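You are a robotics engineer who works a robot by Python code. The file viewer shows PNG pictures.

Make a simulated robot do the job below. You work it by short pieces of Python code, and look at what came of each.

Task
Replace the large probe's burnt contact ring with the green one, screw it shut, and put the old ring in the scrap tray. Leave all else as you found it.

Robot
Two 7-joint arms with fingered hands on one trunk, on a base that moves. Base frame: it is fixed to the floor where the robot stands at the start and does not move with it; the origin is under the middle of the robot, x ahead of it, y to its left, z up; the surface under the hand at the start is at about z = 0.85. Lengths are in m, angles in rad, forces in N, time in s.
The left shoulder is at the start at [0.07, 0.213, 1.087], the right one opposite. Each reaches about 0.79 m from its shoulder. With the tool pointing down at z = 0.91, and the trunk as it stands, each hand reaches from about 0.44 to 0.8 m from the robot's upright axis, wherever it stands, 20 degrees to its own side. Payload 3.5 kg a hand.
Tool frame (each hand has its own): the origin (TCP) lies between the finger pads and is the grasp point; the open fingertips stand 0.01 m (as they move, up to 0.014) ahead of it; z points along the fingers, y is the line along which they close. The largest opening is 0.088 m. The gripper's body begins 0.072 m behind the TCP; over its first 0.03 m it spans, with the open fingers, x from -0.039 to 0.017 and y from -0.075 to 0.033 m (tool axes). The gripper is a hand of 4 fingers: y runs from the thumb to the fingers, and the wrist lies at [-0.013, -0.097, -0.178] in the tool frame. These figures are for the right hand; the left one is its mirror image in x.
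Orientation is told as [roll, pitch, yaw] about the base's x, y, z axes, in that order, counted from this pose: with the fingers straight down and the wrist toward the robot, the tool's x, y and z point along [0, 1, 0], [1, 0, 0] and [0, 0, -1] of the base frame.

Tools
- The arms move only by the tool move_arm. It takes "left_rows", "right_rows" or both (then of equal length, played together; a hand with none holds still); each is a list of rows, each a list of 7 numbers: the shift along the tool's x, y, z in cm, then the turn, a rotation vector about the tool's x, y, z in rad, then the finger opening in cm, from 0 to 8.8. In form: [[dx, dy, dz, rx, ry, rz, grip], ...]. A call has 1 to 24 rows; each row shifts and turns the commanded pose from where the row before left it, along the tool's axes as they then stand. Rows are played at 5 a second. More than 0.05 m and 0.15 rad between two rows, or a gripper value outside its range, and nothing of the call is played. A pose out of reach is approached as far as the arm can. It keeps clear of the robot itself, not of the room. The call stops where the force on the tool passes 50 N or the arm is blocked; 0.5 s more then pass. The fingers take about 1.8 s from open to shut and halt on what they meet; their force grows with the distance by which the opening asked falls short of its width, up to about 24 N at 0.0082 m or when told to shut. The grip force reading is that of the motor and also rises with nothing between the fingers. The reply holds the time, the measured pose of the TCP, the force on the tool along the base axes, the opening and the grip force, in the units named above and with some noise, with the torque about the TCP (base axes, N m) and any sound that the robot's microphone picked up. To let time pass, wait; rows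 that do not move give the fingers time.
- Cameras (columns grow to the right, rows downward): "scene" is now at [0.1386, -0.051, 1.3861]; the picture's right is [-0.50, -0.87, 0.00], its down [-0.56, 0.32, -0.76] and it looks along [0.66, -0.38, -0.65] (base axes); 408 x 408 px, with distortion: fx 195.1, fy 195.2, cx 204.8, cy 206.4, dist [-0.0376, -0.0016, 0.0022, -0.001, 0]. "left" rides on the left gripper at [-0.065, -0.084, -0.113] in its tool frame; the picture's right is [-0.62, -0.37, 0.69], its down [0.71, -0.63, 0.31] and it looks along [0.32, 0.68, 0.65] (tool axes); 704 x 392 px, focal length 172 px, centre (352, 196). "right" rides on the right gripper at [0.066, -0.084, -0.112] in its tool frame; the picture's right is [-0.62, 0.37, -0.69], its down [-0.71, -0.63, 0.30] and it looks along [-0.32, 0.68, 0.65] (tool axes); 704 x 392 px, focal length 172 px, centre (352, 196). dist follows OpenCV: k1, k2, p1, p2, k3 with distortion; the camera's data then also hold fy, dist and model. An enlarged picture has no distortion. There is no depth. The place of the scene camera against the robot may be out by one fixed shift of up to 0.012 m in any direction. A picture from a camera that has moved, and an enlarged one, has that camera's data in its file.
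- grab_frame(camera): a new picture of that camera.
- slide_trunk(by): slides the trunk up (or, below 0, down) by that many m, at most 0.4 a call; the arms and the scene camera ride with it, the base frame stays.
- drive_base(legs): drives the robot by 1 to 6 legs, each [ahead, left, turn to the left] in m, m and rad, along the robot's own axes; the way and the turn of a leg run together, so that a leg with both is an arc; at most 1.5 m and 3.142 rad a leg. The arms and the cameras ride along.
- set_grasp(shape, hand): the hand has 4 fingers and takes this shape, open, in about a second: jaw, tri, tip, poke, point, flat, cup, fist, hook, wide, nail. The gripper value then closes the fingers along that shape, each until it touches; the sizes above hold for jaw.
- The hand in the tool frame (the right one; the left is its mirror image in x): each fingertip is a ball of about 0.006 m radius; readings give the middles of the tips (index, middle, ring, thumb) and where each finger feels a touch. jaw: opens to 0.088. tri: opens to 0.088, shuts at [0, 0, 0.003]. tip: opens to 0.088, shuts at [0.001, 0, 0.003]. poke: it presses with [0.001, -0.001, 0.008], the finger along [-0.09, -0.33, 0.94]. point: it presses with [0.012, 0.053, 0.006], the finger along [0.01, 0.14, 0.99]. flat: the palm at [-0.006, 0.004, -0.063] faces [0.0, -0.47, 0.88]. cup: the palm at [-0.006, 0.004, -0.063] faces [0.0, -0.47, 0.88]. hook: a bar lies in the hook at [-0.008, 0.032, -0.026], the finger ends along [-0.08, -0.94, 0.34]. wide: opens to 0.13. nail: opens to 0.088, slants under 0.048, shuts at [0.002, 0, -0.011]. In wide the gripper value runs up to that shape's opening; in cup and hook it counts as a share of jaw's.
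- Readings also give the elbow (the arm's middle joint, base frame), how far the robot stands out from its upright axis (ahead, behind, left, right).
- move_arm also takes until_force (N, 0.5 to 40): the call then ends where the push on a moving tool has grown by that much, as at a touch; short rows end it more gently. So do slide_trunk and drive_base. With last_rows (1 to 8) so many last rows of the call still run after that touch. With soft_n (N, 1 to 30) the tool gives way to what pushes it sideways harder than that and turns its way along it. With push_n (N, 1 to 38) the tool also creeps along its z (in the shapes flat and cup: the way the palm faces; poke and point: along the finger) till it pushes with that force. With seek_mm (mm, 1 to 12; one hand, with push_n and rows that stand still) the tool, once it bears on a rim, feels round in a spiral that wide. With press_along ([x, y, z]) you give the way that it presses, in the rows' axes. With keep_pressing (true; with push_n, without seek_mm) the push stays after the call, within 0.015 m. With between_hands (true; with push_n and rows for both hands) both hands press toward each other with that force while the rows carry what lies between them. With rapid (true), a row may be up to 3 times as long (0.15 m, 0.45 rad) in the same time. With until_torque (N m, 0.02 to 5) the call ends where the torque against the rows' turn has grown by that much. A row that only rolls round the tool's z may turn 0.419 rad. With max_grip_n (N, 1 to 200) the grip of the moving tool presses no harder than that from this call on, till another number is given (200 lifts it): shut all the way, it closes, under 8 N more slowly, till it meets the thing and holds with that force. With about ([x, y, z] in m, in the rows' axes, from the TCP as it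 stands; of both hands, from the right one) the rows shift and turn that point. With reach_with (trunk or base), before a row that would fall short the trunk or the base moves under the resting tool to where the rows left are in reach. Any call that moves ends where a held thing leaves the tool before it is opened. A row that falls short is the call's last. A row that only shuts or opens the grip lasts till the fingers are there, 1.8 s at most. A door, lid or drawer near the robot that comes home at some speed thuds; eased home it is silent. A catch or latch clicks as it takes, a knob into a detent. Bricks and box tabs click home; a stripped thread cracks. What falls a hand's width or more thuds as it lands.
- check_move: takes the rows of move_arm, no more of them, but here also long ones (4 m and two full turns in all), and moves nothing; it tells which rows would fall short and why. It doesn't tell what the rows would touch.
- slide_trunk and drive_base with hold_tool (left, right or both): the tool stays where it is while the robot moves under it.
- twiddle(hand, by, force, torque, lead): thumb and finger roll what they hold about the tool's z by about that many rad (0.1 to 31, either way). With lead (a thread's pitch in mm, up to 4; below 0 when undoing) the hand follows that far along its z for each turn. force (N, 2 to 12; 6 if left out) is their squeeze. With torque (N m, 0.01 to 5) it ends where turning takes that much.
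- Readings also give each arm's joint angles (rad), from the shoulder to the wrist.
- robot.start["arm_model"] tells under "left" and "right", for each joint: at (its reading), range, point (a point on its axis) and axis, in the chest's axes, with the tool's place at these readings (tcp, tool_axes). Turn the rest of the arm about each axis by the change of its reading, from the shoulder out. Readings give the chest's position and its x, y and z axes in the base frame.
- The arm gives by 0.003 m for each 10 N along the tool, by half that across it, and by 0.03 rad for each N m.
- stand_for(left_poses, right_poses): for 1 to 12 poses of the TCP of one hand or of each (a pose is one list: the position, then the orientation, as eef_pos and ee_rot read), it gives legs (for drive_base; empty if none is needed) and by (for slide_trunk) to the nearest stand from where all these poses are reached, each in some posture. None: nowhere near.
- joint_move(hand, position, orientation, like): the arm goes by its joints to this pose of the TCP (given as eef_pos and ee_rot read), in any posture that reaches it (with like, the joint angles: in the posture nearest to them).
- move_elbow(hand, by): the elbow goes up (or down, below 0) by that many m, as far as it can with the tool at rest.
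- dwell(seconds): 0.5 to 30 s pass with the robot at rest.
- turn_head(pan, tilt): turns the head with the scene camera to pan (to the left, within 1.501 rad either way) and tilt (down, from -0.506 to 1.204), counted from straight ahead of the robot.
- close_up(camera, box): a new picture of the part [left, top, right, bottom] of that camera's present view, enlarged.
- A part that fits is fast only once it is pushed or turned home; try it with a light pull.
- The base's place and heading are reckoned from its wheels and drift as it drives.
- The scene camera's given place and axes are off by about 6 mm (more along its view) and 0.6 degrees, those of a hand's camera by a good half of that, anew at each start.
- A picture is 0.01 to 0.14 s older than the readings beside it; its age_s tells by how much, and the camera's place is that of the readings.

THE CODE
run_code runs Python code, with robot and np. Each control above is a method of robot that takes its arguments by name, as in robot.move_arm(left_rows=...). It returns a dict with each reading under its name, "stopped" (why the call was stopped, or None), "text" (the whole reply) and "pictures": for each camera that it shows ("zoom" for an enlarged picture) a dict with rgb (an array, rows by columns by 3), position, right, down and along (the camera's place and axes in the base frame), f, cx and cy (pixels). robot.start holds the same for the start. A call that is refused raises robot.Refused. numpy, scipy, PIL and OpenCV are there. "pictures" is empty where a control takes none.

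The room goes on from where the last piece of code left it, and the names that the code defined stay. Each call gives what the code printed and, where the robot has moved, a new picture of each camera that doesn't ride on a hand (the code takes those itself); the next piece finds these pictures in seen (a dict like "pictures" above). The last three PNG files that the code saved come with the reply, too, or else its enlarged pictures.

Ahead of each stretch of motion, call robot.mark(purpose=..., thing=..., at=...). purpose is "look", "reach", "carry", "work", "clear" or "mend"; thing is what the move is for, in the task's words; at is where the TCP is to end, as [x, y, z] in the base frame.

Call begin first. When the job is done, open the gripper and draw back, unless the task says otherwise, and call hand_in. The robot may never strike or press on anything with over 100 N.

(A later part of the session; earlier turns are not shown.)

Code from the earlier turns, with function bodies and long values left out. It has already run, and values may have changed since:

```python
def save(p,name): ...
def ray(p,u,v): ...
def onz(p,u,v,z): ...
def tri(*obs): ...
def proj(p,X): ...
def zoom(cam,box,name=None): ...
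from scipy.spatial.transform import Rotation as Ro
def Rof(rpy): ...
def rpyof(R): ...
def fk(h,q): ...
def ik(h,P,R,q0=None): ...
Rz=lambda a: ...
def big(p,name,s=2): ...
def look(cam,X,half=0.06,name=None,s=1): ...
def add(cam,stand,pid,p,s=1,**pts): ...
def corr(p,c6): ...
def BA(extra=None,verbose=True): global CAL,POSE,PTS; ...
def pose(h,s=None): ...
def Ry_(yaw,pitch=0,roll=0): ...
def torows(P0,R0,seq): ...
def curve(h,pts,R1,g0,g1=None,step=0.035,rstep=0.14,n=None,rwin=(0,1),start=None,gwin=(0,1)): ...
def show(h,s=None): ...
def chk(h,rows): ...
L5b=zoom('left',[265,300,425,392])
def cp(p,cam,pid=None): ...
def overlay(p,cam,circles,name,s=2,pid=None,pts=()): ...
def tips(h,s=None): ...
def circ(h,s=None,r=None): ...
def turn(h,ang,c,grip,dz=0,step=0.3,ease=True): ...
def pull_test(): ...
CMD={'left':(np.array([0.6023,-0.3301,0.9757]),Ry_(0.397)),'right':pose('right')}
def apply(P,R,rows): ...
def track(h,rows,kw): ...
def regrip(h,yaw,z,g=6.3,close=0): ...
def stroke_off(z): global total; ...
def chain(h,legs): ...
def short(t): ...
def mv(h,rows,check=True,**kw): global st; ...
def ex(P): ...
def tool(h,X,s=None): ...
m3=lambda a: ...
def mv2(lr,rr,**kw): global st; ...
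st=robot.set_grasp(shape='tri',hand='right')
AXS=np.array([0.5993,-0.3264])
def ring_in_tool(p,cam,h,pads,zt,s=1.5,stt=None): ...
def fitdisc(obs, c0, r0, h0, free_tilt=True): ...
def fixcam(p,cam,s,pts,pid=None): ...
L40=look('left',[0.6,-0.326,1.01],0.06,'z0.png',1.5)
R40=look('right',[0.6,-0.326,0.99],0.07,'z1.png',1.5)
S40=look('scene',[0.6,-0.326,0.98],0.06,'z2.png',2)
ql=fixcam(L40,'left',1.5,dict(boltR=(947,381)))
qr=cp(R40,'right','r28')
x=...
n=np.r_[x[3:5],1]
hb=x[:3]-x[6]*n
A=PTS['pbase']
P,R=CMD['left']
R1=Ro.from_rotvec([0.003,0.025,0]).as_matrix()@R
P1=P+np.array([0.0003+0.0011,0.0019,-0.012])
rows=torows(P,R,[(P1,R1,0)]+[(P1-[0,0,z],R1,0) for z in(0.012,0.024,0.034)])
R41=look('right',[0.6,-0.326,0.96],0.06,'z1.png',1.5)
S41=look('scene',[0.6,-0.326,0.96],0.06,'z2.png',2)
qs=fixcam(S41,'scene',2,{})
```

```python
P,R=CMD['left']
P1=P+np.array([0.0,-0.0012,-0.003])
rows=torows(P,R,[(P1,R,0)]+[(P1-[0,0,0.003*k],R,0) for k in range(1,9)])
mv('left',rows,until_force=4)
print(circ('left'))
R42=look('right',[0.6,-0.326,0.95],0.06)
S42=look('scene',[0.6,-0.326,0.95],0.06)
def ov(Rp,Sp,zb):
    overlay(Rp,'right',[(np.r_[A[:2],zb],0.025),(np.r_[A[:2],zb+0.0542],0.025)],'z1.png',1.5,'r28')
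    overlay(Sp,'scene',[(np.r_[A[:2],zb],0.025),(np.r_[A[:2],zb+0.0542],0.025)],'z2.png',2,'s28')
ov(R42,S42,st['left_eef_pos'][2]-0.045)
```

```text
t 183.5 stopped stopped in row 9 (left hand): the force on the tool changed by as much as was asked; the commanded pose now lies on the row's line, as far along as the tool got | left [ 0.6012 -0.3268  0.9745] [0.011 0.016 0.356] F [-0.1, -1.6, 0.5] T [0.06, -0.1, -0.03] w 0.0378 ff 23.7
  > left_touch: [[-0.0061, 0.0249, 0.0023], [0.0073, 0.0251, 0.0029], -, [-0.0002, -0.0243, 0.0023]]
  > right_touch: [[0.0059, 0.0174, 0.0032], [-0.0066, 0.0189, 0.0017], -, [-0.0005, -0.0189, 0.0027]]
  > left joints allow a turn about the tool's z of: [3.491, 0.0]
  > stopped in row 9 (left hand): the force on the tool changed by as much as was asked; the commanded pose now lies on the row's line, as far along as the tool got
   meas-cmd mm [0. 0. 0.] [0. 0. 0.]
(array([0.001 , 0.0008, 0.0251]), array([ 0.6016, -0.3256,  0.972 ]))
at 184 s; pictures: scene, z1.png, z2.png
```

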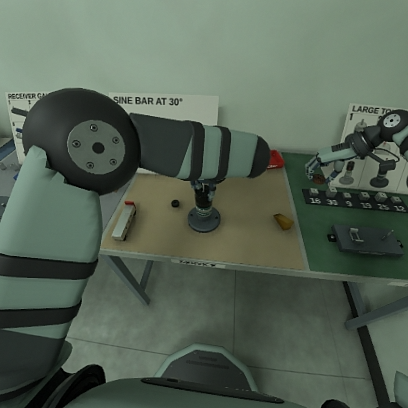

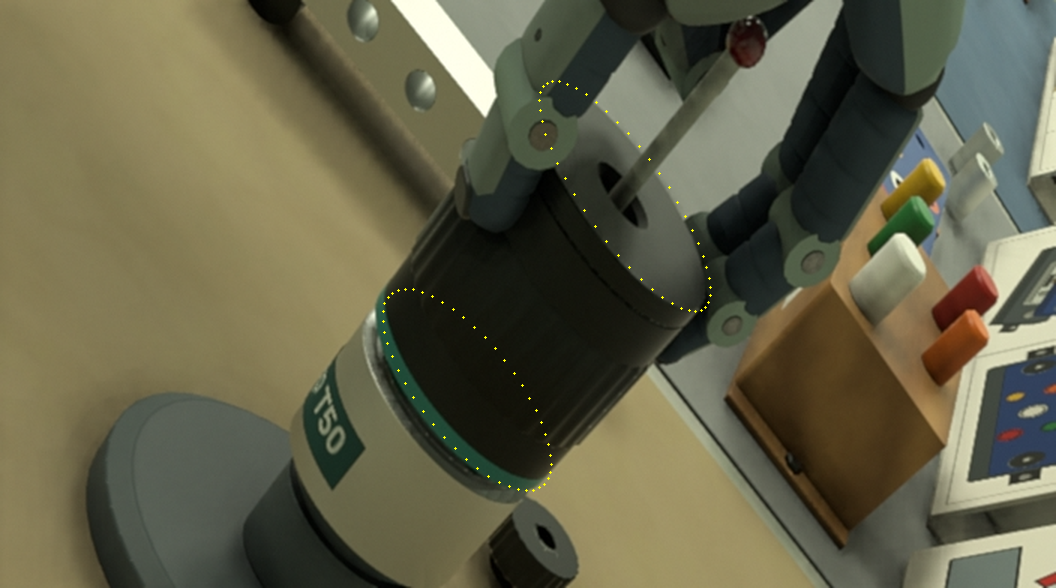

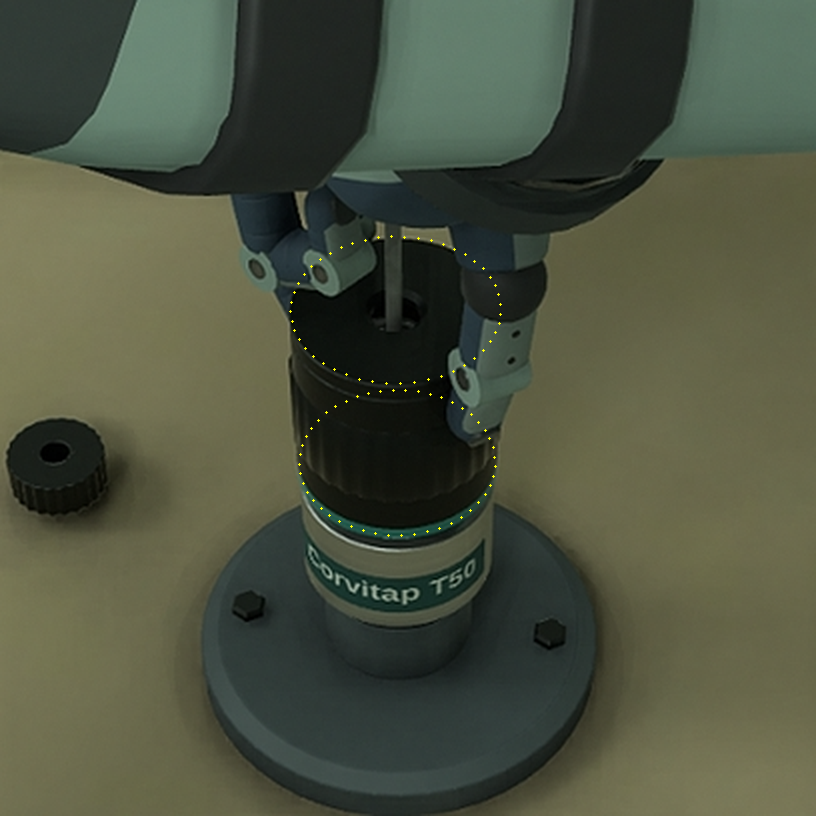

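```python
robot.mark(purpose='work',thing="large probe's cap",at=[AXS[0],AXS[1],0.969])
P,R=CMD['left'];ctr=np.array([0.6003,-0.3262,0])
v=np.ones(21);v[0]=v[-1]=0.5;a=np.cumsum(v)/v.sum()*2.9
seq=[(ctr+Rz(-x)@(P-ctr),Rz(-x)@R,0) for x in a]
y0=st['left_ee_rot'][2];z0=st['left_eef_pos'][2]
mv('left',torows(P,R,seq),push_n=4,until_torque=0.3)
on=y0-st['left_ee_rot'][2];print('turned',on,'dz',st['left_eef_pos'][2]-z0,circ('left'))
R43=look('right',[0.6,-0.326,0.95],0.06)
S43=look('scene',[0.6,-0.326,0.95],0.06)
ov(R43,S43,0.9244)
```

```text
t 188.1 stopped None | left [ 0.5995 -0.3252  0.9726] [ 0.013  0.005 -2.547] F [2.6, 1.7, 2.4] T [0.01, -0.03, 0.03] w 0.0378 ff 23.8
  > left_touch: [[-0.0058, 0.0242, 0.0024], [0.0068, 0.0236, 0.0035], -, [0.0002, -0.0255, 0.0022]]
  > right_touch: [[0.0054, 0.0175, 0.0027], [-0.0063, 0.0174, 0.0025], -, [0.0004, -0.019, 0.0024]]
  > left joints allow a turn about the tool's z of: [0.698, -2.967]
   meas-cmd mm [0. 0. 0.] [0. 0. 0.]
turned 2.903 dz -0.0019000000000000128 (array([-0.0007, -0.0004,  0.0251]), array([ 0.5995, -0.3245,  0.9699]))
at 188 s; pictures: scene, z1.png, z2.png
```

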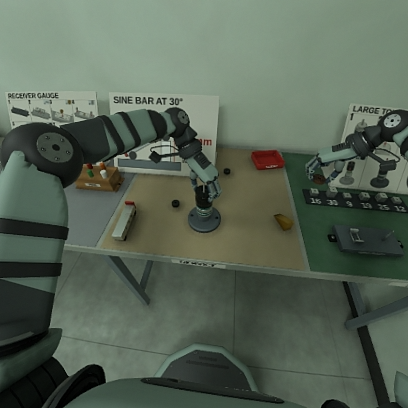

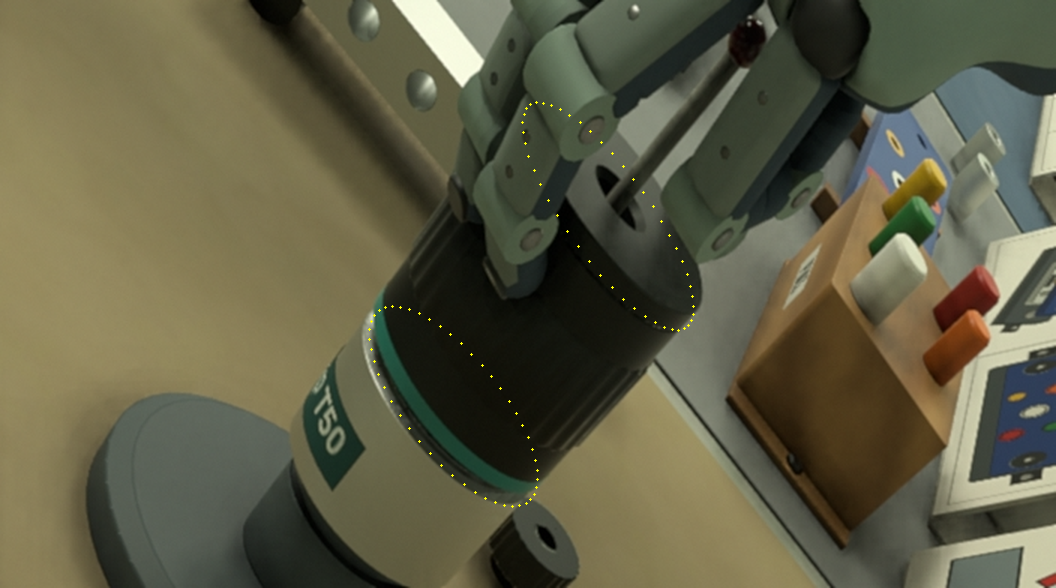

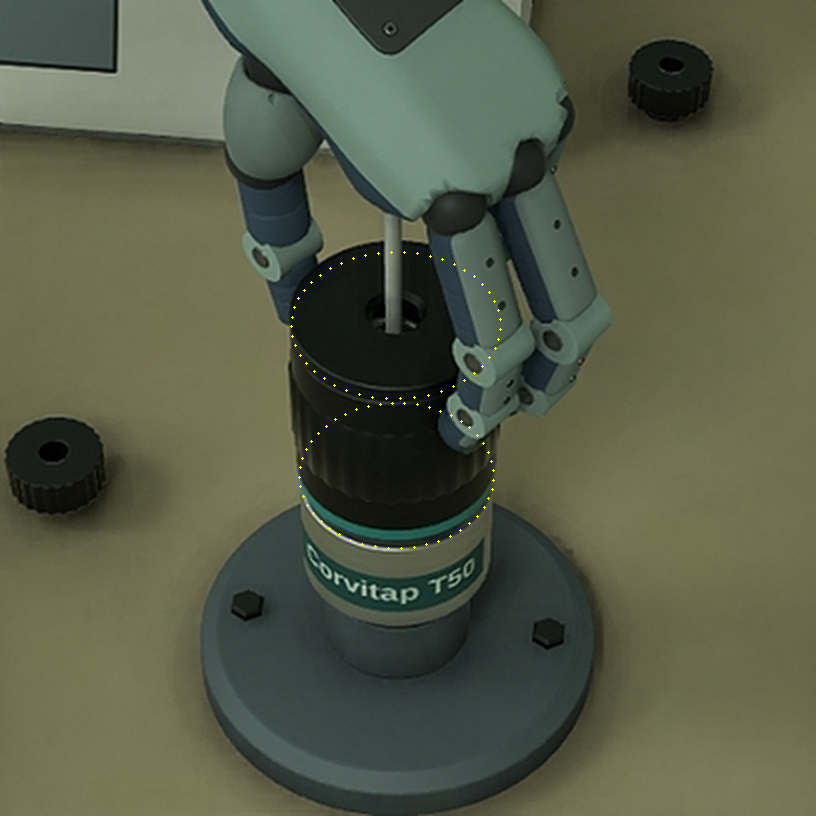

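```python
AX=np.array([0.5998,-0.3262])
def stroke_on(z,ang=2.92,step=0.33,tq=0.3):
    global on
    regrip('left',0.37,z)
    assert sum(t is not None for t in st.get('left_touch',[]))>=3
    y0=st['left_ee_rot'][2]
    P,R=CMD['left'];x,C=circ('left',r=0.025);c=0.5*(R.T@(np.r_[AX,P[2]]-P))[:2]+0.5*x[:2]
    mv('left',turn('left',-ang,c,0,dz=-0.0012,step=step),until_torque=tq);on+=y0-st['left_ee_rot'][2]
    print('on',on,circ('left'))
    return st['stopped']
s=stroke_on(0.9725)
if not s: s=stroke_on(0.9718)
R43=look('right',[0.6,-0.326,0.95],0.06)
S43=look('scene',[0.6,-0.326,0.95],0.06)
ov(R43,S43,0.9244)
```

```text
t 193.6 stopped None | left [ 0.5983 -0.3267  0.9708] [ 0.003 -0.003  0.373] F [1.8, -0.7, -0.1] T [-0.02, 0.03, -0.02] w 0.0403 ff 24.3
  > left_touch: [[-0.0069, 0.026, 0.0029], [0.0085, 0.0261, 0.003], -, [0.0003, -0.0234, 0.0018]]
  > right_touch: [[0.0052, 0.0169, 0.0025], [-0.005, 0.0179, 0.0026], -, [0.0006, -0.0189, 0.0019]]
  > left joints allow a turn about the tool's z of: [3.665, 0.0]
   meas-cmd mm [-1.5 -0.5 -1.7] [ 0.0039 -0.0017  0.003 ]
t 196.1 stopped None | left [ 0.6003 -0.3241  0.9704] [-0.002  0.004 -2.553] F [3.0, 1.2, 1.1] T [-0.03, 0.02, 0.06] w 0.0378 ff 24.1
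  > left_touch: [[-0.007, 0.0244, 0.0047], [0.0072, 0.0246, 0.0033], -, [0.0002, -0.0237, 0.002]]
  > right_touch: [[0.0048, 0.0176, 0.003], [-0.0061, 0.0179, 0.0035], -, [-0.0003, -0.019, 0.002]]
  > left joints allow a turn about the tool's z of: [0.698, -2.967]
   meas-cmd mm [-0.7869  0.3784 -0.9   ] [ 0.0039 -0.0022 -0.003 ]
on 5.829000000000001 (array([0.0004, 0.0009, 0.0246]), array([ 0.5998, -0.325 ,  0.9671]))
t 200.8 stopped None | left [ 0.5985 -0.3272  0.9702] [ 0.007 -0.004  0.371] F [-0.4, -0.8, 0.1] T [0.02, 0.0, -0.06] w 0.0455 ff 23.9
  > left_touch: [[-0.0057, 0.0268, 0.0045], [0.0062, 0.0264, 0.003], -, [-0.0008, -0.0233, 0.0025]]
  > right_touch: [[0.0047, 0.0173, 0.0034], [-0.0056, 0.0185, 0.0035], -, [-0.0001, -0.0178, 0.0023]]
  > left joints allow a turn about the tool's z of: [3.665, 0.0]
   meas-cmd mm [-1.3 -1.  -1.6] [ 0.008  -0.0012  0.001 ]
t 203.2 stopped None | left [ 0.6028 -0.3252  0.9686] [-0.001  0.003 -2.549] F [0.7, 1.3, 1.1] T [-0.12, 0.03, 0.04] w 0.0386 ff 23.6
  > left_touch: [[-0.0058, 0.0272, 0.0028], [0.007, 0.0258, 0.0031], -, [-0.0005, -0.0228, 0.0035]]
  > right_touch: [[0.0063, 0.0177, 0.0028], [-0.0054, 0.0181, 0.0018], -, [0.0, -0.0177, 0.002]]
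  > left joints allow a turn about the tool's z of: [0.698, -2.967]
   meas-cmd mm [ 0.9497  0.5497 -2.    ] [ 0.0025 -0.0019  0.001 ]
on 8.749 (array([-0.002 ,  0.0023,  0.0252]), array([ 0.5997, -0.3248,  0.9655]))
at 203 s; pictures: scene, z1.png, z2.png
```

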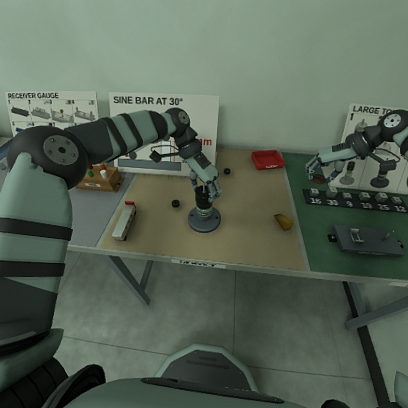

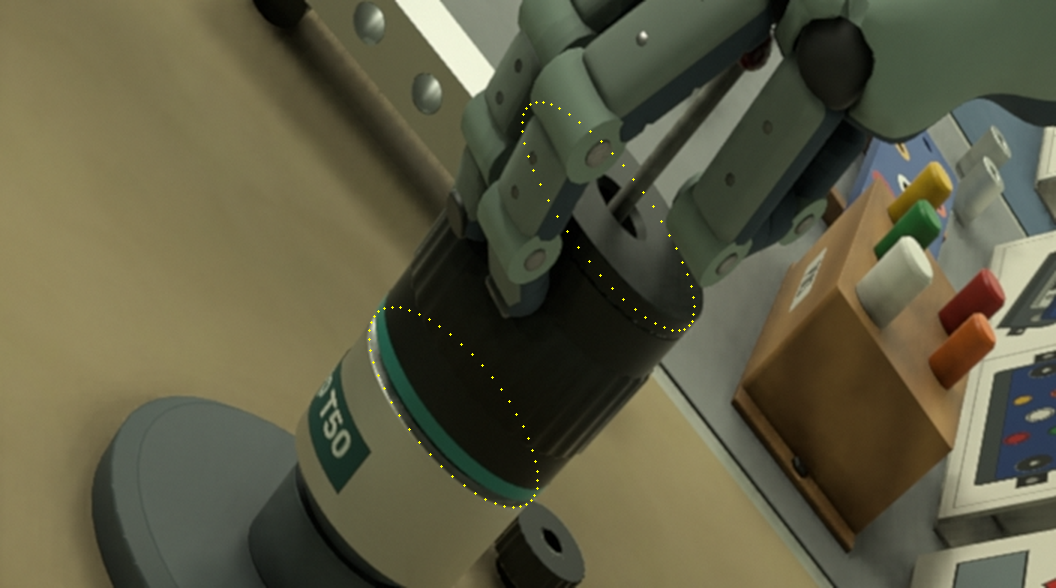

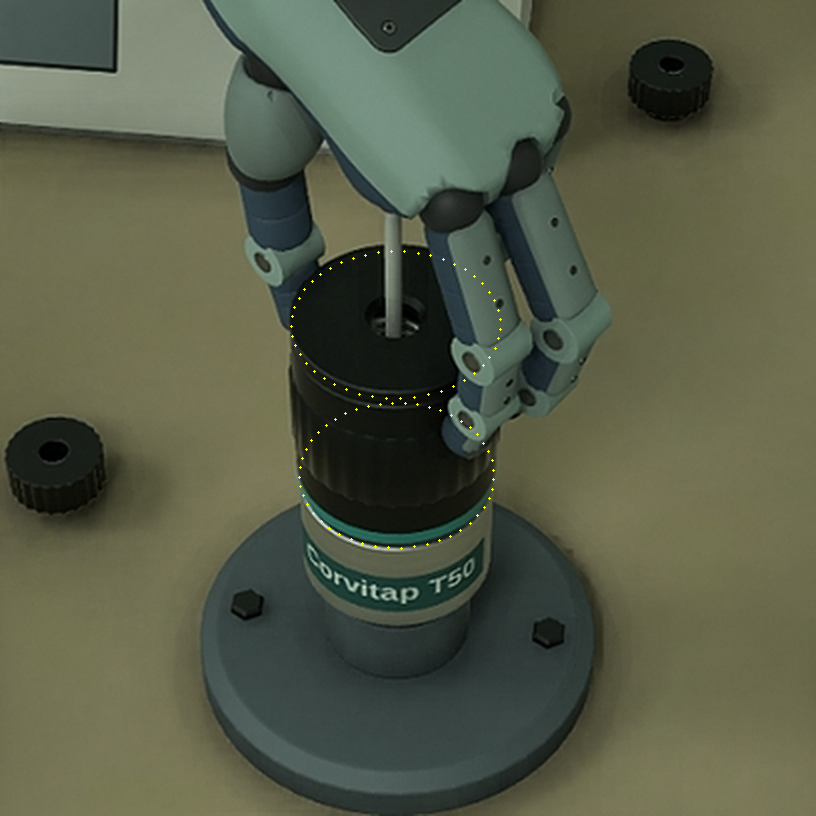

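```python
s=stroke_on(0.9718)
if not s: s=stroke_on(0.9712)
R43=look('right',[0.6,-0.326,0.95],0.06)
S43=look('scene',[0.6,-0.326,0.95],0.06)
big(R43,'z1.png',1.5);big(S43,'z2.png',2)
```

```text
t 208.1 stopped None | left [ 0.5987 -0.327   0.9703] [ 0.009 -0.003  0.371] F [1.4, 0.0, 0.5] T [0.0, 0.0, -0.08] w 0.0397 ff 23.8
  > left_touch: [[-0.0075, 0.0255, 0.0026], [0.007, 0.0258, 0.0035], -, [0.0001, -0.0226, 0.0026]]
  > right_touch: [[0.0047, 0.0172, 0.0037], [-0.0055, 0.0182, 0.003], -, [0.0005, -0.0187, 0.0019]]
  > left joints allow a turn about the tool's z of: [3.665, 0.0]
   meas-cmd mm [-1.1 -0.8 -1.5] [0.0095 0.0005 0.001 ]
t 210.6 stopped None | left [ 0.6012 -0.3263  0.9691] [-0.001  0.001 -2.552] F [4.7, -3.1, 0.8] T [-0.04, 0.02, 0.01] w 0.0384 ff 24.2
  > left_touch: [[-0.0072, 0.0245, 0.003], [0.0074, 0.0244, 0.0028], -, [-0.0003, -0.0252, 0.0025]]
  > right_touch: [[0.0054, 0.0172, 0.0025], [-0.0061, 0.0182, 0.0033], -, [-0.0003, -0.0191, 0.0018]]
  > left joints allow a turn about the tool's z of: [0.698, -2.967]
   meas-cmd mm [-0.2828 -1.2661 -1.5   ] [ 0.0014 -0.0003 -0.002 ]
on 11.672 (array([-0.0001,  0.0002,  0.0254]), array([ 0.601 , -0.3263,  0.9663]))
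t 216.6 stopped None | left [ 0.5982 -0.3274  0.9704] [ 0.005 -0.004  0.375] F [-1.2, 0.0, 0.4] T [0.0, 0.06, 0.08] w 0.0409 ff 24.0
  > left_touch: [[-0.007, 0.0287, 0.0027], [0.0061, 0.0265, 0.0028], -, [-0.0002, -0.0222, 0.0029]]
  > right_touch: [[0.005, 0.0169, 0.0025], [-0.006, 0.0173, 0.0035], -, [0.0002, -0.0192, 0.002]]
  > left joints allow a turn about the tool's z of: [3.665, 0.0]
   meas-cmd mm [-1.6 -1.2 -0.8] [ 0.0061 -0.0019  0.005 ]
t 219.3 stopped None | left [ 0.6046 -0.3263  0.9693] [-0.002 -0.001 -2.547] F [0.3, 4.3, 0.6] T [0.01, 0.01, 0.05] w 0.0386 ff 24.2
  > left_touch: [[-0.0071, 0.0272, 0.0029], [0.0072, 0.0266, 0.0017], -, [-0.0023, -0.023, 0.0031]]
  > right_touch: [[0.0064, 0.0169, 0.0027], [-0.0059, 0.0182, 0.0028], -, [-0.0004, -0.0168, 0.0025]]
  > left joints allow a turn about the tool's z of: [0.698, -2.967]
   meas-cmd mm [ 0.1325  2.0088 -0.7   ] [0.0011 0.0019 0.003 ]
on 14.594000000000001 (array([-0.001 ,  0.0025,  0.0255]), array([ 0.602 , -0.3269,  0.9667]))
at 219 s; pictures: scene, z1.png, z2.png
```

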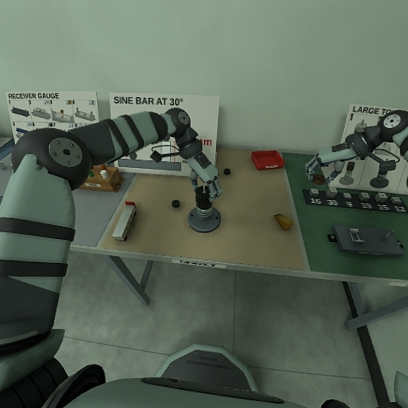

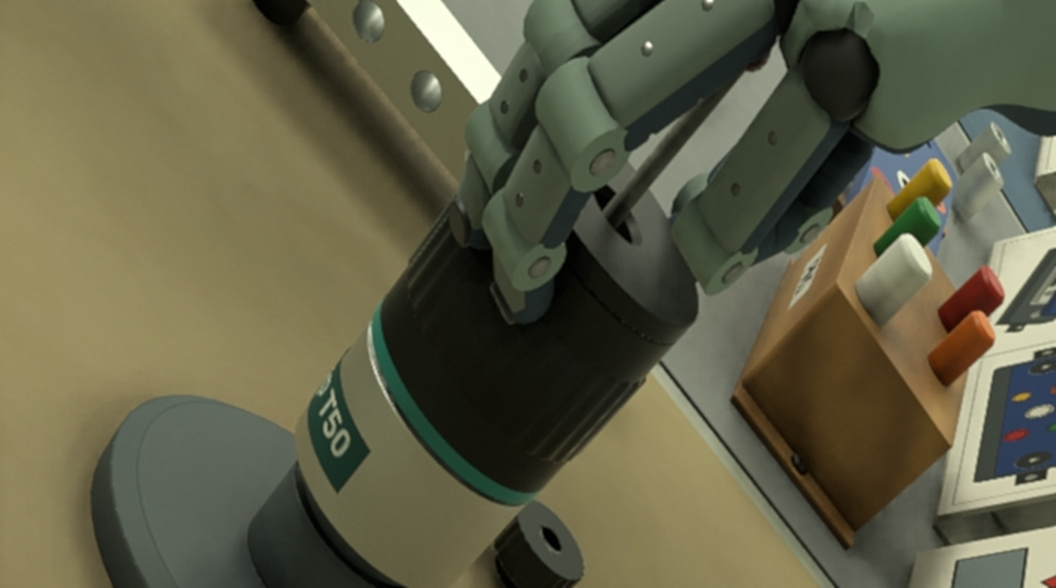

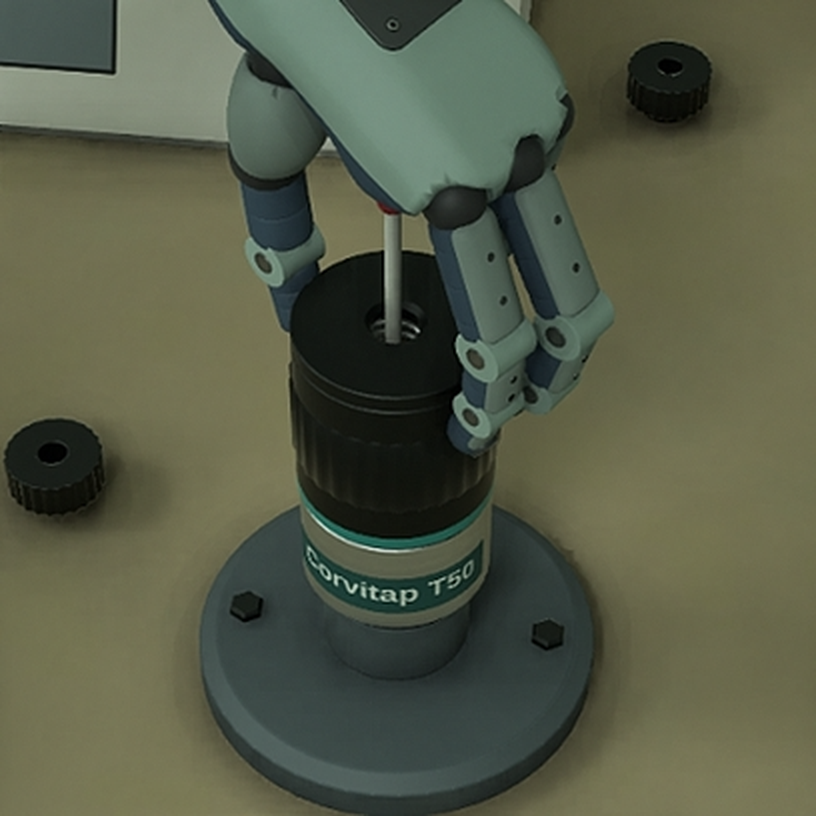

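```python
AX=np.array([0.6006,-0.3258])
s=stroke_on(0.9705,step=0.2,tq=0.25)
R44=look('right',[0.6,-0.326,0.94],0.06)
S44=look('scene',[0.6,-0.326,0.95],0.06)
big(R44,'z1.png',1.5);big(S44,'z2.png',2)
```

```text
t 224.6 stopped None | left [ 0.5988 -0.3265  0.9698] [ 0.009 -0.002  0.373] F [0.7, -0.8, -0.1] T [-0.02, 0.06, -0.05] w 0.0395 ff 23.5
  > left_touch: [[-0.0064, 0.0254, 0.0028], [0.0079, 0.025, 0.0031], -, [0.0002, -0.0243, 0.0027]]
  > right_touch: [[0.0051, 0.0185, 0.0022], [-0.0059, 0.0184, 0.0028], -, [0.0004, -0.0182, 0.0016]]
  > left joints allow a turn about the tool's z of: [3.665, 0.0]
   meas-cmd mm [-1.8 -0.7 -0.7] [0.0091 0.0014 0.003 ]
t 228.2 stopped None | left [ 0.6009 -0.3261  0.9696] [ 0.003  0.001 -2.551] F [3.3, -1.9, -0.1] T [0.0, -0.01, 0.03] w 0.0377 ff 24.4
  > left_touch: [[-0.0072, 0.0249, 0.0029], [0.0082, 0.0255, 0.0035], -, [-0.0001, -0.0247, 0.004]]
  > right_touch: [[0.0049, 0.0173, 0.0025], [-0.0069, 0.0179, 0.0023], -, [0.0007, -0.0182, 0.002]]
  > left joints allow a turn about the tool's z of: [0.698, -2.793]
   meas-cmd mm [-0.5343 -0.8383  0.3   ] [-0.0019 -0.0025 -0.001 ]
on 17.518 (array([0.0014, 0.0008, 0.0256]), array([ 0.601 , -0.3278,  0.9661]))
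at 228 s; pictures: scene, z1.png, z2.png
```

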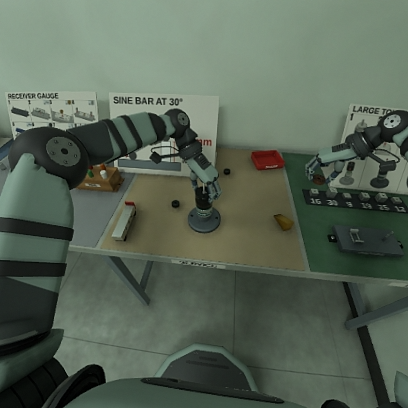

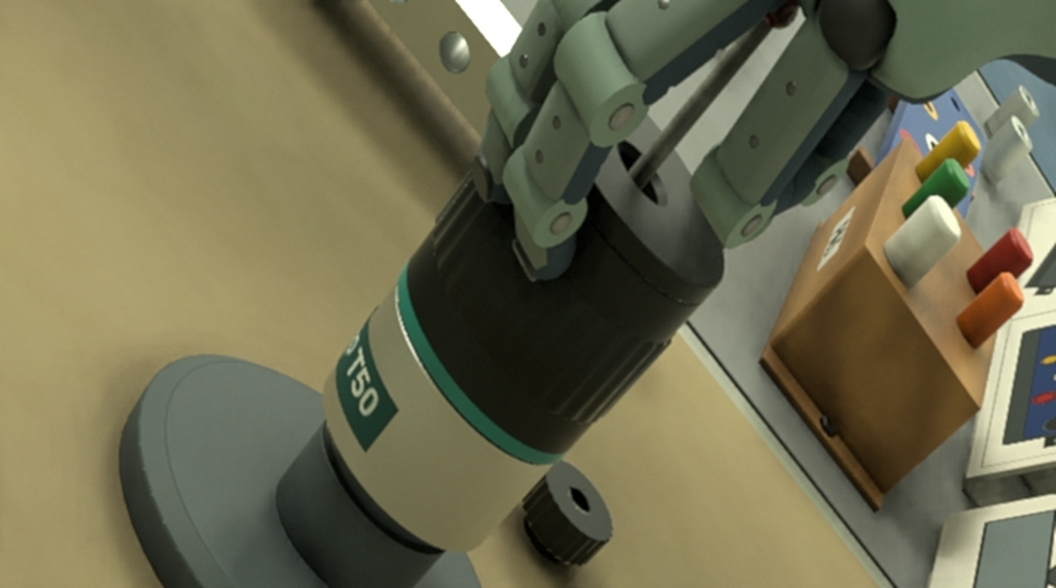

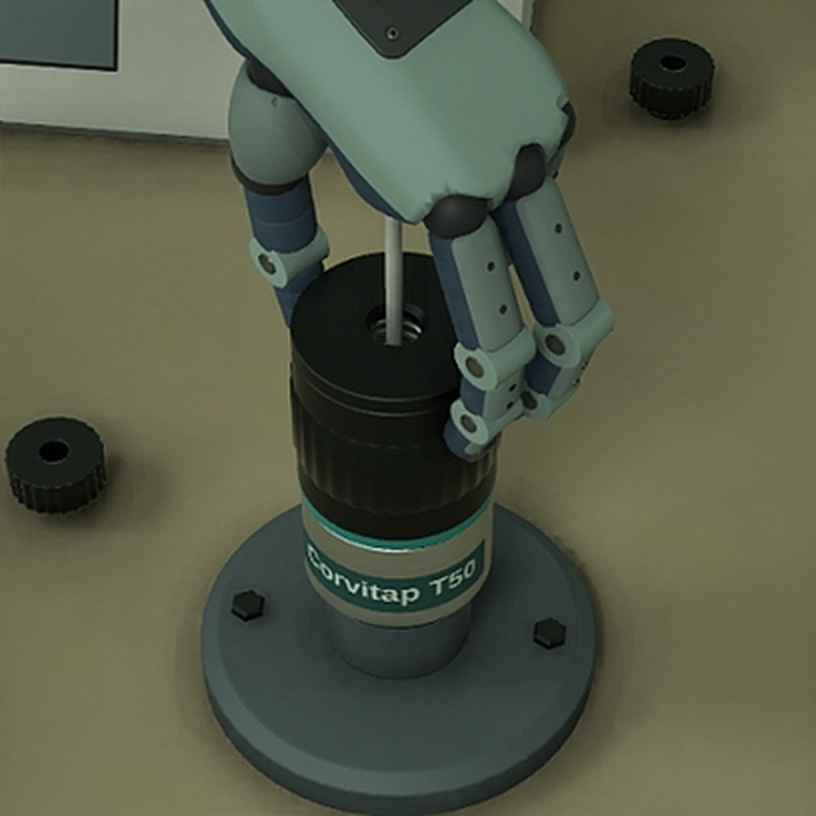

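```python
regrip('left',0.2,0.970)
y0=st['left_ee_rot'][2]
P,R=CMD['left'];x,C=circ('left',r=0.025);c=0.5*(R.T@(np.r_[AX,P[2]]-P))[:2]+0.5*x[:2]
mv('left',turn('left',-2.6,c,0,dz=-0.0008,step=0.115),until_torque=0.35);on+=y0-st['left_ee_rot'][2]
print('on',on)
R45=look('right',[0.6,-0.326,0.94],0.06)
S45=look('scene',[0.6,-0.326,0.95],0.06)
big(R45,'z1.png',1.5);big(S45,'z2.png',2)
L45=look('left',[0.6,-0.326,0.96],0.06,'z0.png',1.5)
```

```text
t 233.8 stopped None | left [ 0.5994 -0.3256  0.9699] [ 0.006 -0.002  0.211] F [-0.6, 0.5, -0.2] T [-0.04, 0.02, 0.03] w 0.0399 ff 23.7
  > left_touch: [[-0.0073, 0.0265, 0.0031], [0.0054, 0.0262, 0.0032], -, [-0.0003, -0.0226, 0.0038]]
  > right_touch: [[0.0052, 0.0169, 0.0036], [-0.0072, 0.0179, 0.0034], -, [0.0001, -0.0188, 0.0032]]
  > left joints allow a turn about the tool's z of: [3.491, 0.0]
   meas-cmd mm [-1.2  0.2 -0.1] [ 0.0063 -0.0007  0.011 ]
t 237.9 stopped stopped in row 14 (left hand): the torque grew by the amount asked; the commanded pose is now the measured one | left [ 0.6017 -0.3245  0.9693] [ 0.007  0.008 -1.249] F [2.1, 0.7, 0.7] T [-0.04, -0.02, 0.35] w 0.0384 ff 24.3
  > left_touch: [[-0.007, 0.0258, 0.0034], [0.0076, 0.0251, 0.0029], -, [-0.0013, -0.0248, 0.0018]]
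  > right_touch: [[0.0059, 0.017, 0.0033], [-0.0064, 0.0184, 0.0026], -, [-0.0002, -0.0182, 0.0023]]
  > left joints allow a turn about the tool's z of: [1.92, -1.571]
  > stopped in row 14 (left hand): the torque grew by the amount asked; the commanded pose is now the measured one
   meas-cmd mm [0. 0. 0.] [0. 0. 0.]
on 18.978
at 238 s; pictures: scene, z1.png, z2.png, z0.png
```

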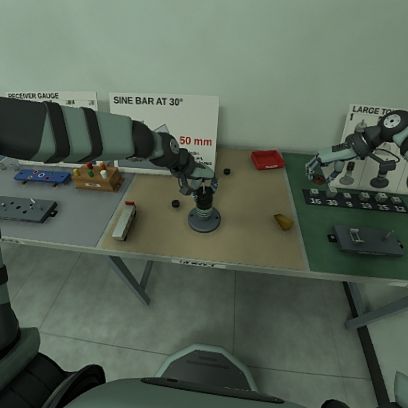

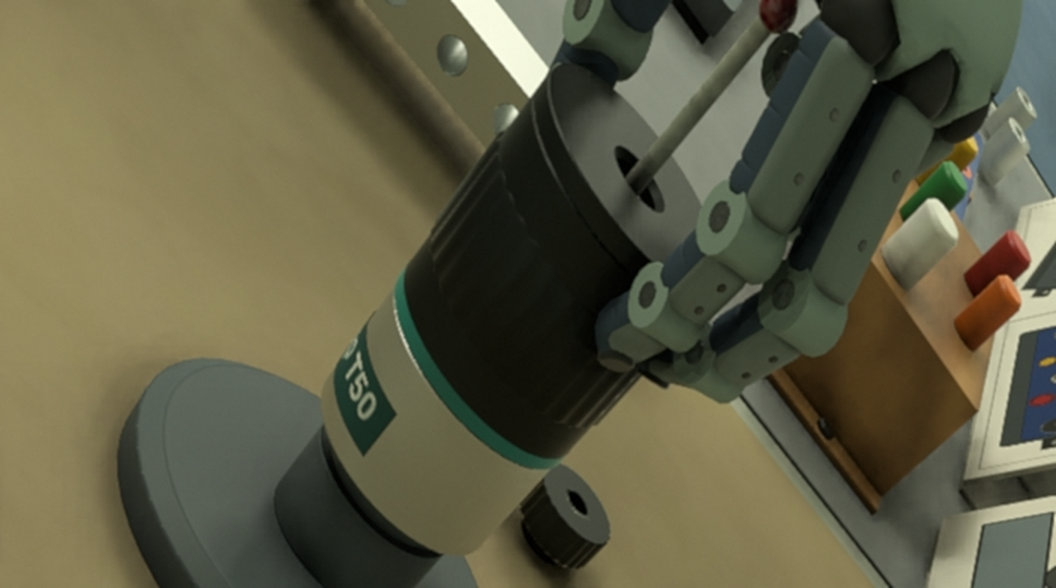

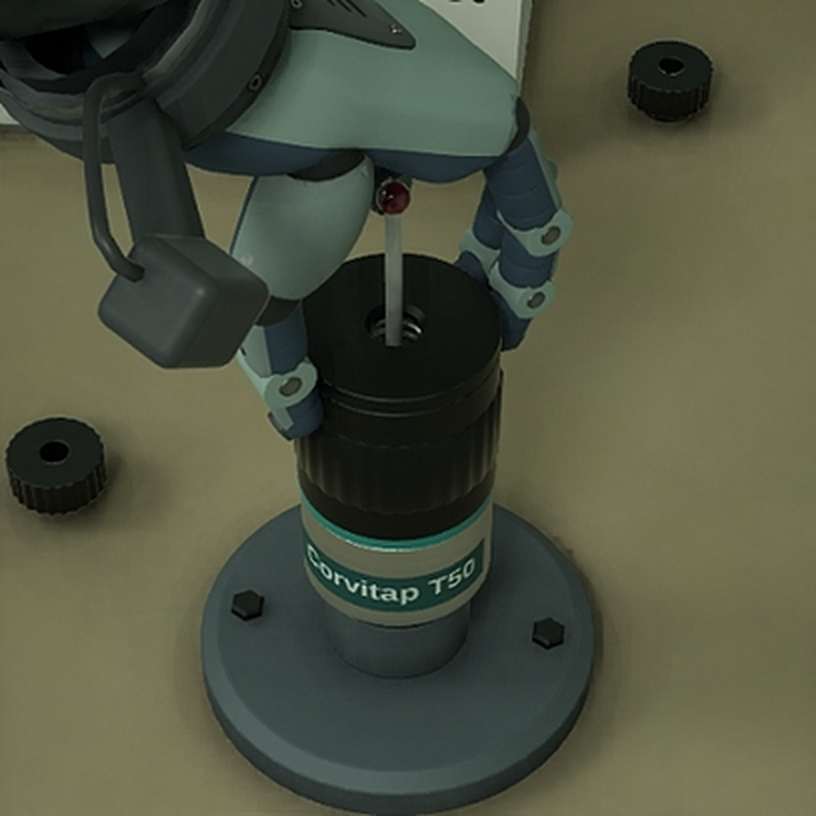

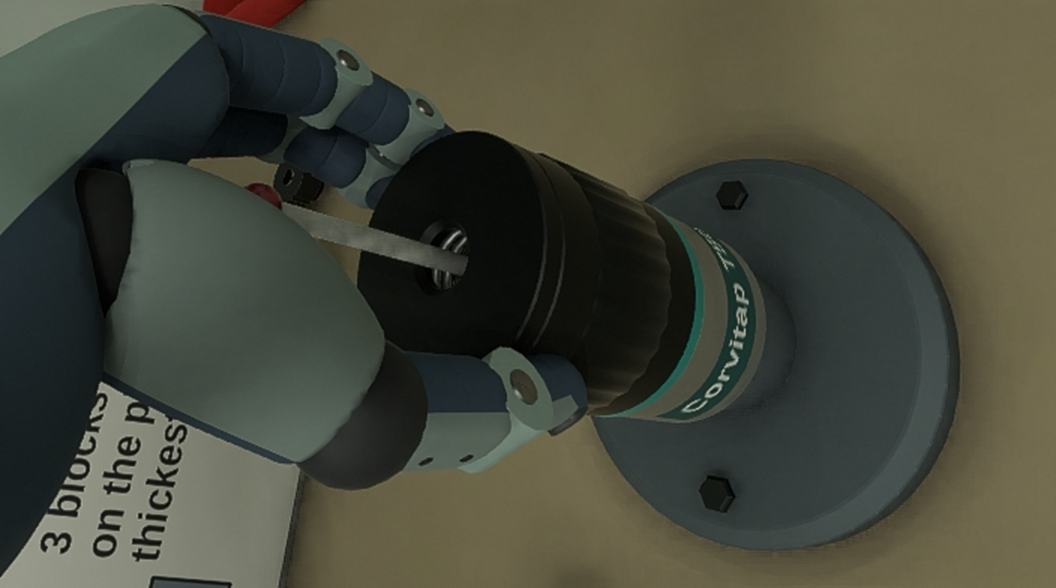

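```python
y0=st['left_ee_rot'][2]
mv('left',[[0,0,0,0,0,0.012,0]]*8,until_torque=0.18)
print(y0-st['left_ee_rot'][2])
L46=look('left',[0.6,-0.326,0.96],0.06,'z0.png',1.5)
```

```text
t 240.5 stopped stopped in row 6 (left hand): the torque grew by the amount asked; the commanded pose is now the measured one | left [ 0.6021 -0.3241  0.9697] [ 0.008  0.006 -1.293] F [1.5, 0.0, -0.6] T [-0.03, 0.0, 0.58] w 0.0384 ff 24.0
  > left_touch: [[-0.007, 0.0258, 0.0034], [0.0067, 0.0241, 0.0026], -, [0.0006, -0.0245, 0.002]]
  > right_touch: [[0.0058, 0.0173, 0.0022], [-0.0055, 0.0183, 0.0026], -, [0.0008, -0.0185, 0.0029]]
  > left joints allow a turn about the tool's z of: [1.92, -1.571]
  > stopped in row 6 (left hand): the torque grew by the amount asked; the commanded pose is now the measured one
   meas-cmd mm [0. 0. 0.] [0. 0. 0.]
0.04399999999999982
at 241 s; pictures: scene, z0.png
```

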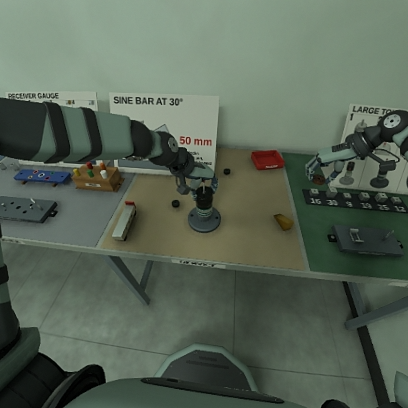

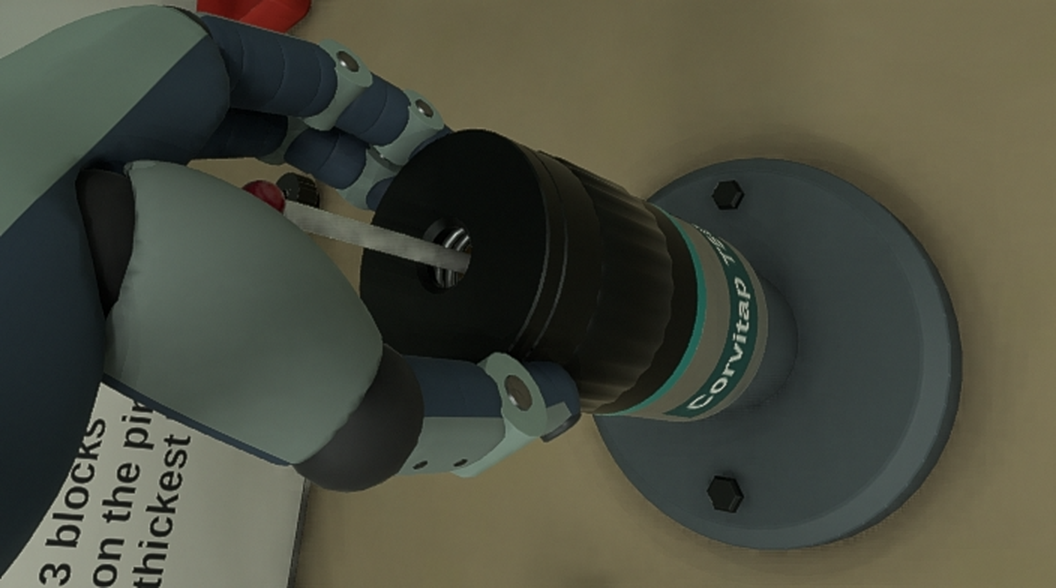

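```python
bx,by,bh=st['robot x, y, heading']
def rob(x,y,z): return np.array([bx,by,0])+Rz(bh)@np.array([x,y,z])
TR=np.mean([PTS[k] for k in('t1','t2','t3','t4')],0);print(TR,Rz(-bh)@(TR-[bx,by,0]))
P,R=pose('right');print(P,CMD['right'][0])
for x in(0.72,0.75,0.78):
  for yr in(0.0,0.35):
    t=robot.check_move(right_rows=torows(P,R,[(rob(x,-0.178,0.95),Ry_(bh+yr),0),(rob(x,-0.178,0.862),Ry_(bh+yr),0)]))['text'];print(x,yr,t.split('\n')[0][:200])
print(robot.stand_for(right_poses=[[TR[0]-0.005,TR[1],0.862,0,0,bh+0.2]])['text'])
Rt=look('right',TR,0.12,'z1.png',1.5);St=look('scene',TR,0.12,'z2.png',2)
```

```text
[ 0.8172 -0.6868  0.8783] [ 0.8913 -0.1769  0.8783]
[ 0.5297 -0.6595  1.0012] [ 0.53 -0.66  1.  ]
0.72 0.0 every row is in reach
0.72 0.35 every row is in reach
0.75 0.0 every row is in reach
0.75 0.35 every row is in reach
0.78 0.0 right hand would fall short: row 1, 2 (row 1: the arm is stretched; short by 0.026 m and 0.157 rad; no clear posture reaches the last pose from here; it does with the base 0.1 m ahead and 0.0 to the l
0.78 0.35 right hand would fall short: row 1, 2 (row 1: the arm is stretched; short by 0.057 m and 0.279 rad; no clear posture reaches the last pose from here; it does with the base 0.1 m ahead and 0.0 to the l
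legs: [[0.3, 0.0, 0.0]]
by: 0.0
at 241 s; pictures: scene, z1.png, z2.png
```

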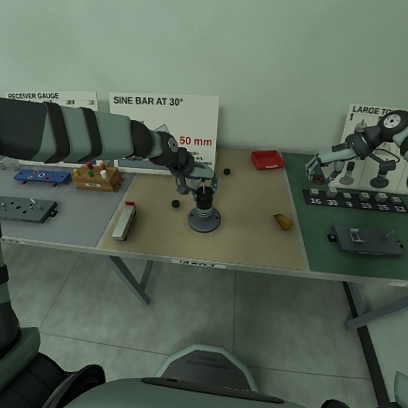

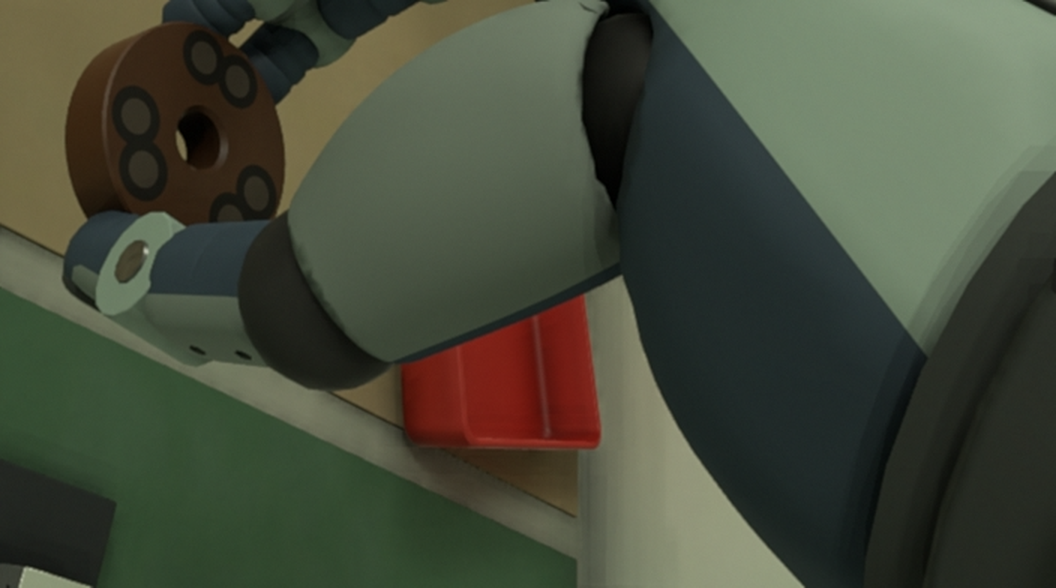

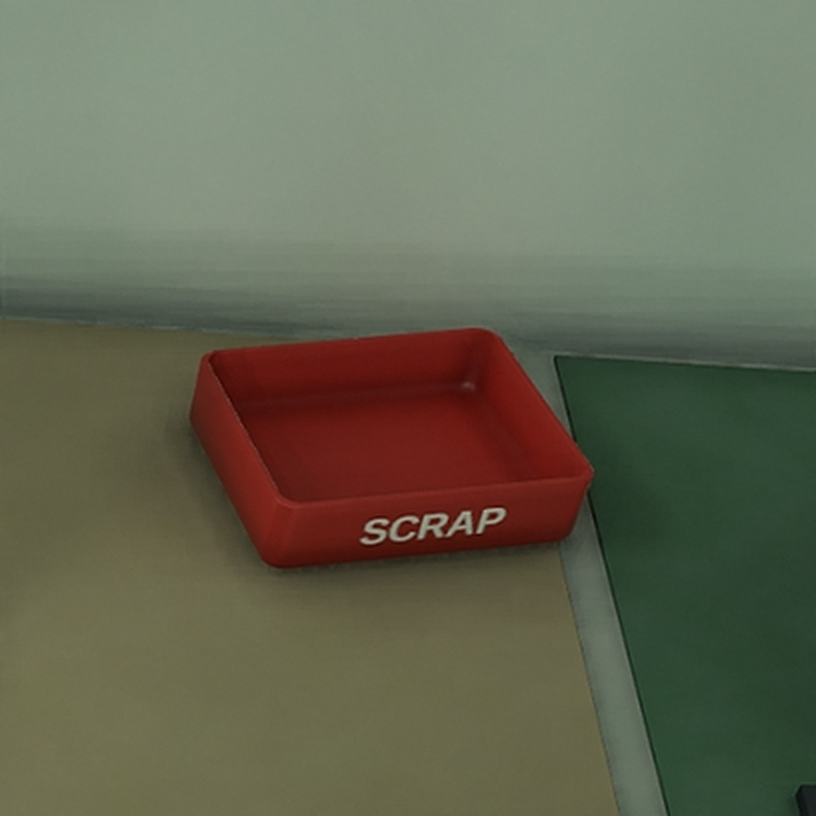

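```python
add('scene',1,'s47',St,2,t1=(287,502),t2=(591,472),t3=(492,330),t4=(207,352))
add('left',1,'l5',L5b,1.5,t1=(259,240),t2=(123,116),t3=(60,392))
BA(ex,False)
for k in('t1','t2','t3','t4'):print(k,PTS[k])
TR=np.mean([PTS[k] for k in('t1','t2','t3','t4')],0);print(TR,Rz(-bh)@(TR-[bx,by,0]))
print('wall',[Rz(-bh)@(onz(cp(St,'scene','s47'),u/2,v/2,0.849)-[bx,by,0]) for u,v in[(0,318),(190,328),(556,355),(815,371)]])
for yr in(-0.6,-0.8,1.2,1.4):
  for x in(0.74,0.71,0.68,0.65):
    t=robot.check_move(right_rows=torows(P,R,[(rob(x,-0.178,0.95),Ry_(bh+yr),0),(rob(x,-0.178,0.862),Ry_(bh+yr),0)]))['text'];print(x,yr,t.split('\n')[0][:110])
    if not short(t):break
```

```text
t1 [ 0.7766 -0.6206  0.8817]
t2 [ 0.7629 -0.737   0.878 ]
t3 [ 0.8561 -0.7524  0.8769]
t4 [ 0.8715 -0.6365  0.8794]
[ 0.8167 -0.6866  0.879 ] [ 0.8908 -0.1769  0.879 ]
wall [array([ 0.9842, -0.0332,  0.849 ]), array([ 0.9861, -0.1107,  0.849 ]), array([ 0.9841, -0.257 ,  0.849 ]), array([ 0.9849, -0.3585,  0.849 ])]
0.74 -0.6 every row is in reach
0.74 -0.8 right hand would fall short: row 1, 2 (row 1: the arm is stretched; short by 0.003 m and 0.035 rad; no clear p
0.71 -0.8 every row is in reach
0.74 1.2 right hand would fall short: row 1, 2 (row 1: the arm would meet the robot's body; short by 0.11 m and 0.087 r
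0.71 1.2 right hand would fall short: row 1, 2 (row 1: the arm would meet the robot's body; short by 0.062 m and 0.052 
0.68 1.2 every row is in reach
0.74 1.4 right hand would fall short: row 1, 2 (row 1: the arm would meet the robot's body; short by 0.132 m and 0.052 
0.71 1.4 right hand would fall short: row 1, 2 (row 1: the arm is stretched; short by 0.082 m and 0.035 rad; no clear p
0.68 1.4 right hand would fall short: row 1, 2 (row 1: the arm is stretched; short by 0.032 m and 0.017 rad; no clear p
0.65 1.4 every row is in reach
at 241 s; pictures: scene
```

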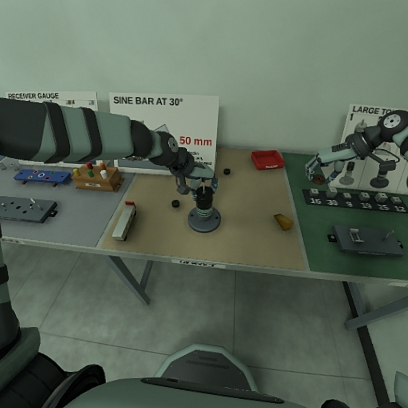

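```python
robot.mark(purpose='clear',thing="large probe's cap",at=[0.602,-0.324,1.05])
mv('left',[[0,0,0,0,0,0,6.8],[0,0,-1.4,0,0,0,7.2],[0,0,-3.2,0,0,0,7.8],[0,0,-3.4,0,0,0,8.4]])
robot.mark(purpose='carry',thing='burnt contact ring to the scrap tray',at=[float(TR[0]),float(TR[1]),0.863])
N=17
P,R=CMD['left']
lr=curve('left',[[P[0],P[1]+0.02,1.08],rob(0.45,0.24,1.08)],Ry_(bh-0.3),8.4,8.8,start=CMD['left'],n=9)+[[0,0,0,0,0,0,8.8]]*(N-9)
rr=curve('right',[rob(0.68,-0.22,1.0),rob(0.733,-0.177,0.945)],Ry_(bh-0.6),0,start=CMD['right'],n=N)
print(np.linalg.norm(np.array(rr)[:,3:6],axis=1).max(),np.linalg.norm(np.array(lr)[:,3:6],axis=1).max())
mv2(lr,rr)
S48=look('scene',[0.6,-0.326,0.95],0.06,'z2.png',2)
R48=robot.grab_frame(camera='right')['pictures']['right'];save(R48,'z1.png')
L48=robot.grab_frame(camera='left')['pictures']['left'];save(L48,'z0.png')
print(st['stands out'],st['left_elbow'],st['right_elbow'])
```

```text
t 242.8 stopped None | left [ 0.6008 -0.3225  1.0504] [ 0.007  0.008 -1.308] F [-0.2, -0.4, 0.3] T [-0.01, 0.02, 0.03] w 0.0839 ff 0.1
  > right_touch: [[0.0061, 0.0168, 0.0029], [-0.0059, 0.0179, 0.0029], -, [0.0009, -0.0177, 0.0032]]
  > left joints allow a turn about the tool's z of: [1.222, -1.571]
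   meas-cmd mm [-0.8162  2.2371  0.704 ] [ 0.0017  0.0015 -0.015 ]
0.12371794871794882 0.07409347903103189
t 247.4 stopped None | left [ 0.5921 -0.125   1.0799] [ 0.004 -0.002 -0.743] F [-0.3, 0.4, 0.1] T [-0.03, 0.0, -0.02] w 0.0845 ff 0.0
  > right_touch: [[0.0062, 0.0162, 0.0032], [-0.0068, 0.0181, 0.0035], -, [-0.0001, -0.0195, 0.0018]]
  > left joints allow a turn about the tool's z of: [3.665, -2.094]
  > right joints allow a turn about the tool's z of: [0.175, -1.222]
   meas-cmd mm [ 2.2164 -1.0599 -0.1   ] [ 0.0016 -0.0042 -0.013 ]
t 247.4 stopped None | right [ 0.6743 -0.6223  0.9466] [ 0.    -0.001 -1.035] F [-0.3, -0.7, 0.2] T [0.01, 0.03, 0.01] w 0.0307 ff 11.9
  > right_touch: [[0.0062, 0.0162, 0.0032], [-0.0068, 0.0181, 0.0035], -, [-0.0001, -0.0195, 0.0018]]
  > left joints allow a turn about the tool's z of: [3.665, -2.094]
  > right joints allow a turn about the tool's z of: [0.175, -1.222]
   meas-cmd mm [ 1.0142 -1.3468  1.6   ] [-0.0009 -0.0005 -0.005 ]
[0.775, 0.265, 0.501, 0.275] [0.3775, 0.1777, 1.2927] [0.3432, -0.4351, 1.151]
at 247 s; pictures: scene, z2.png, z1.png, z0.png
```

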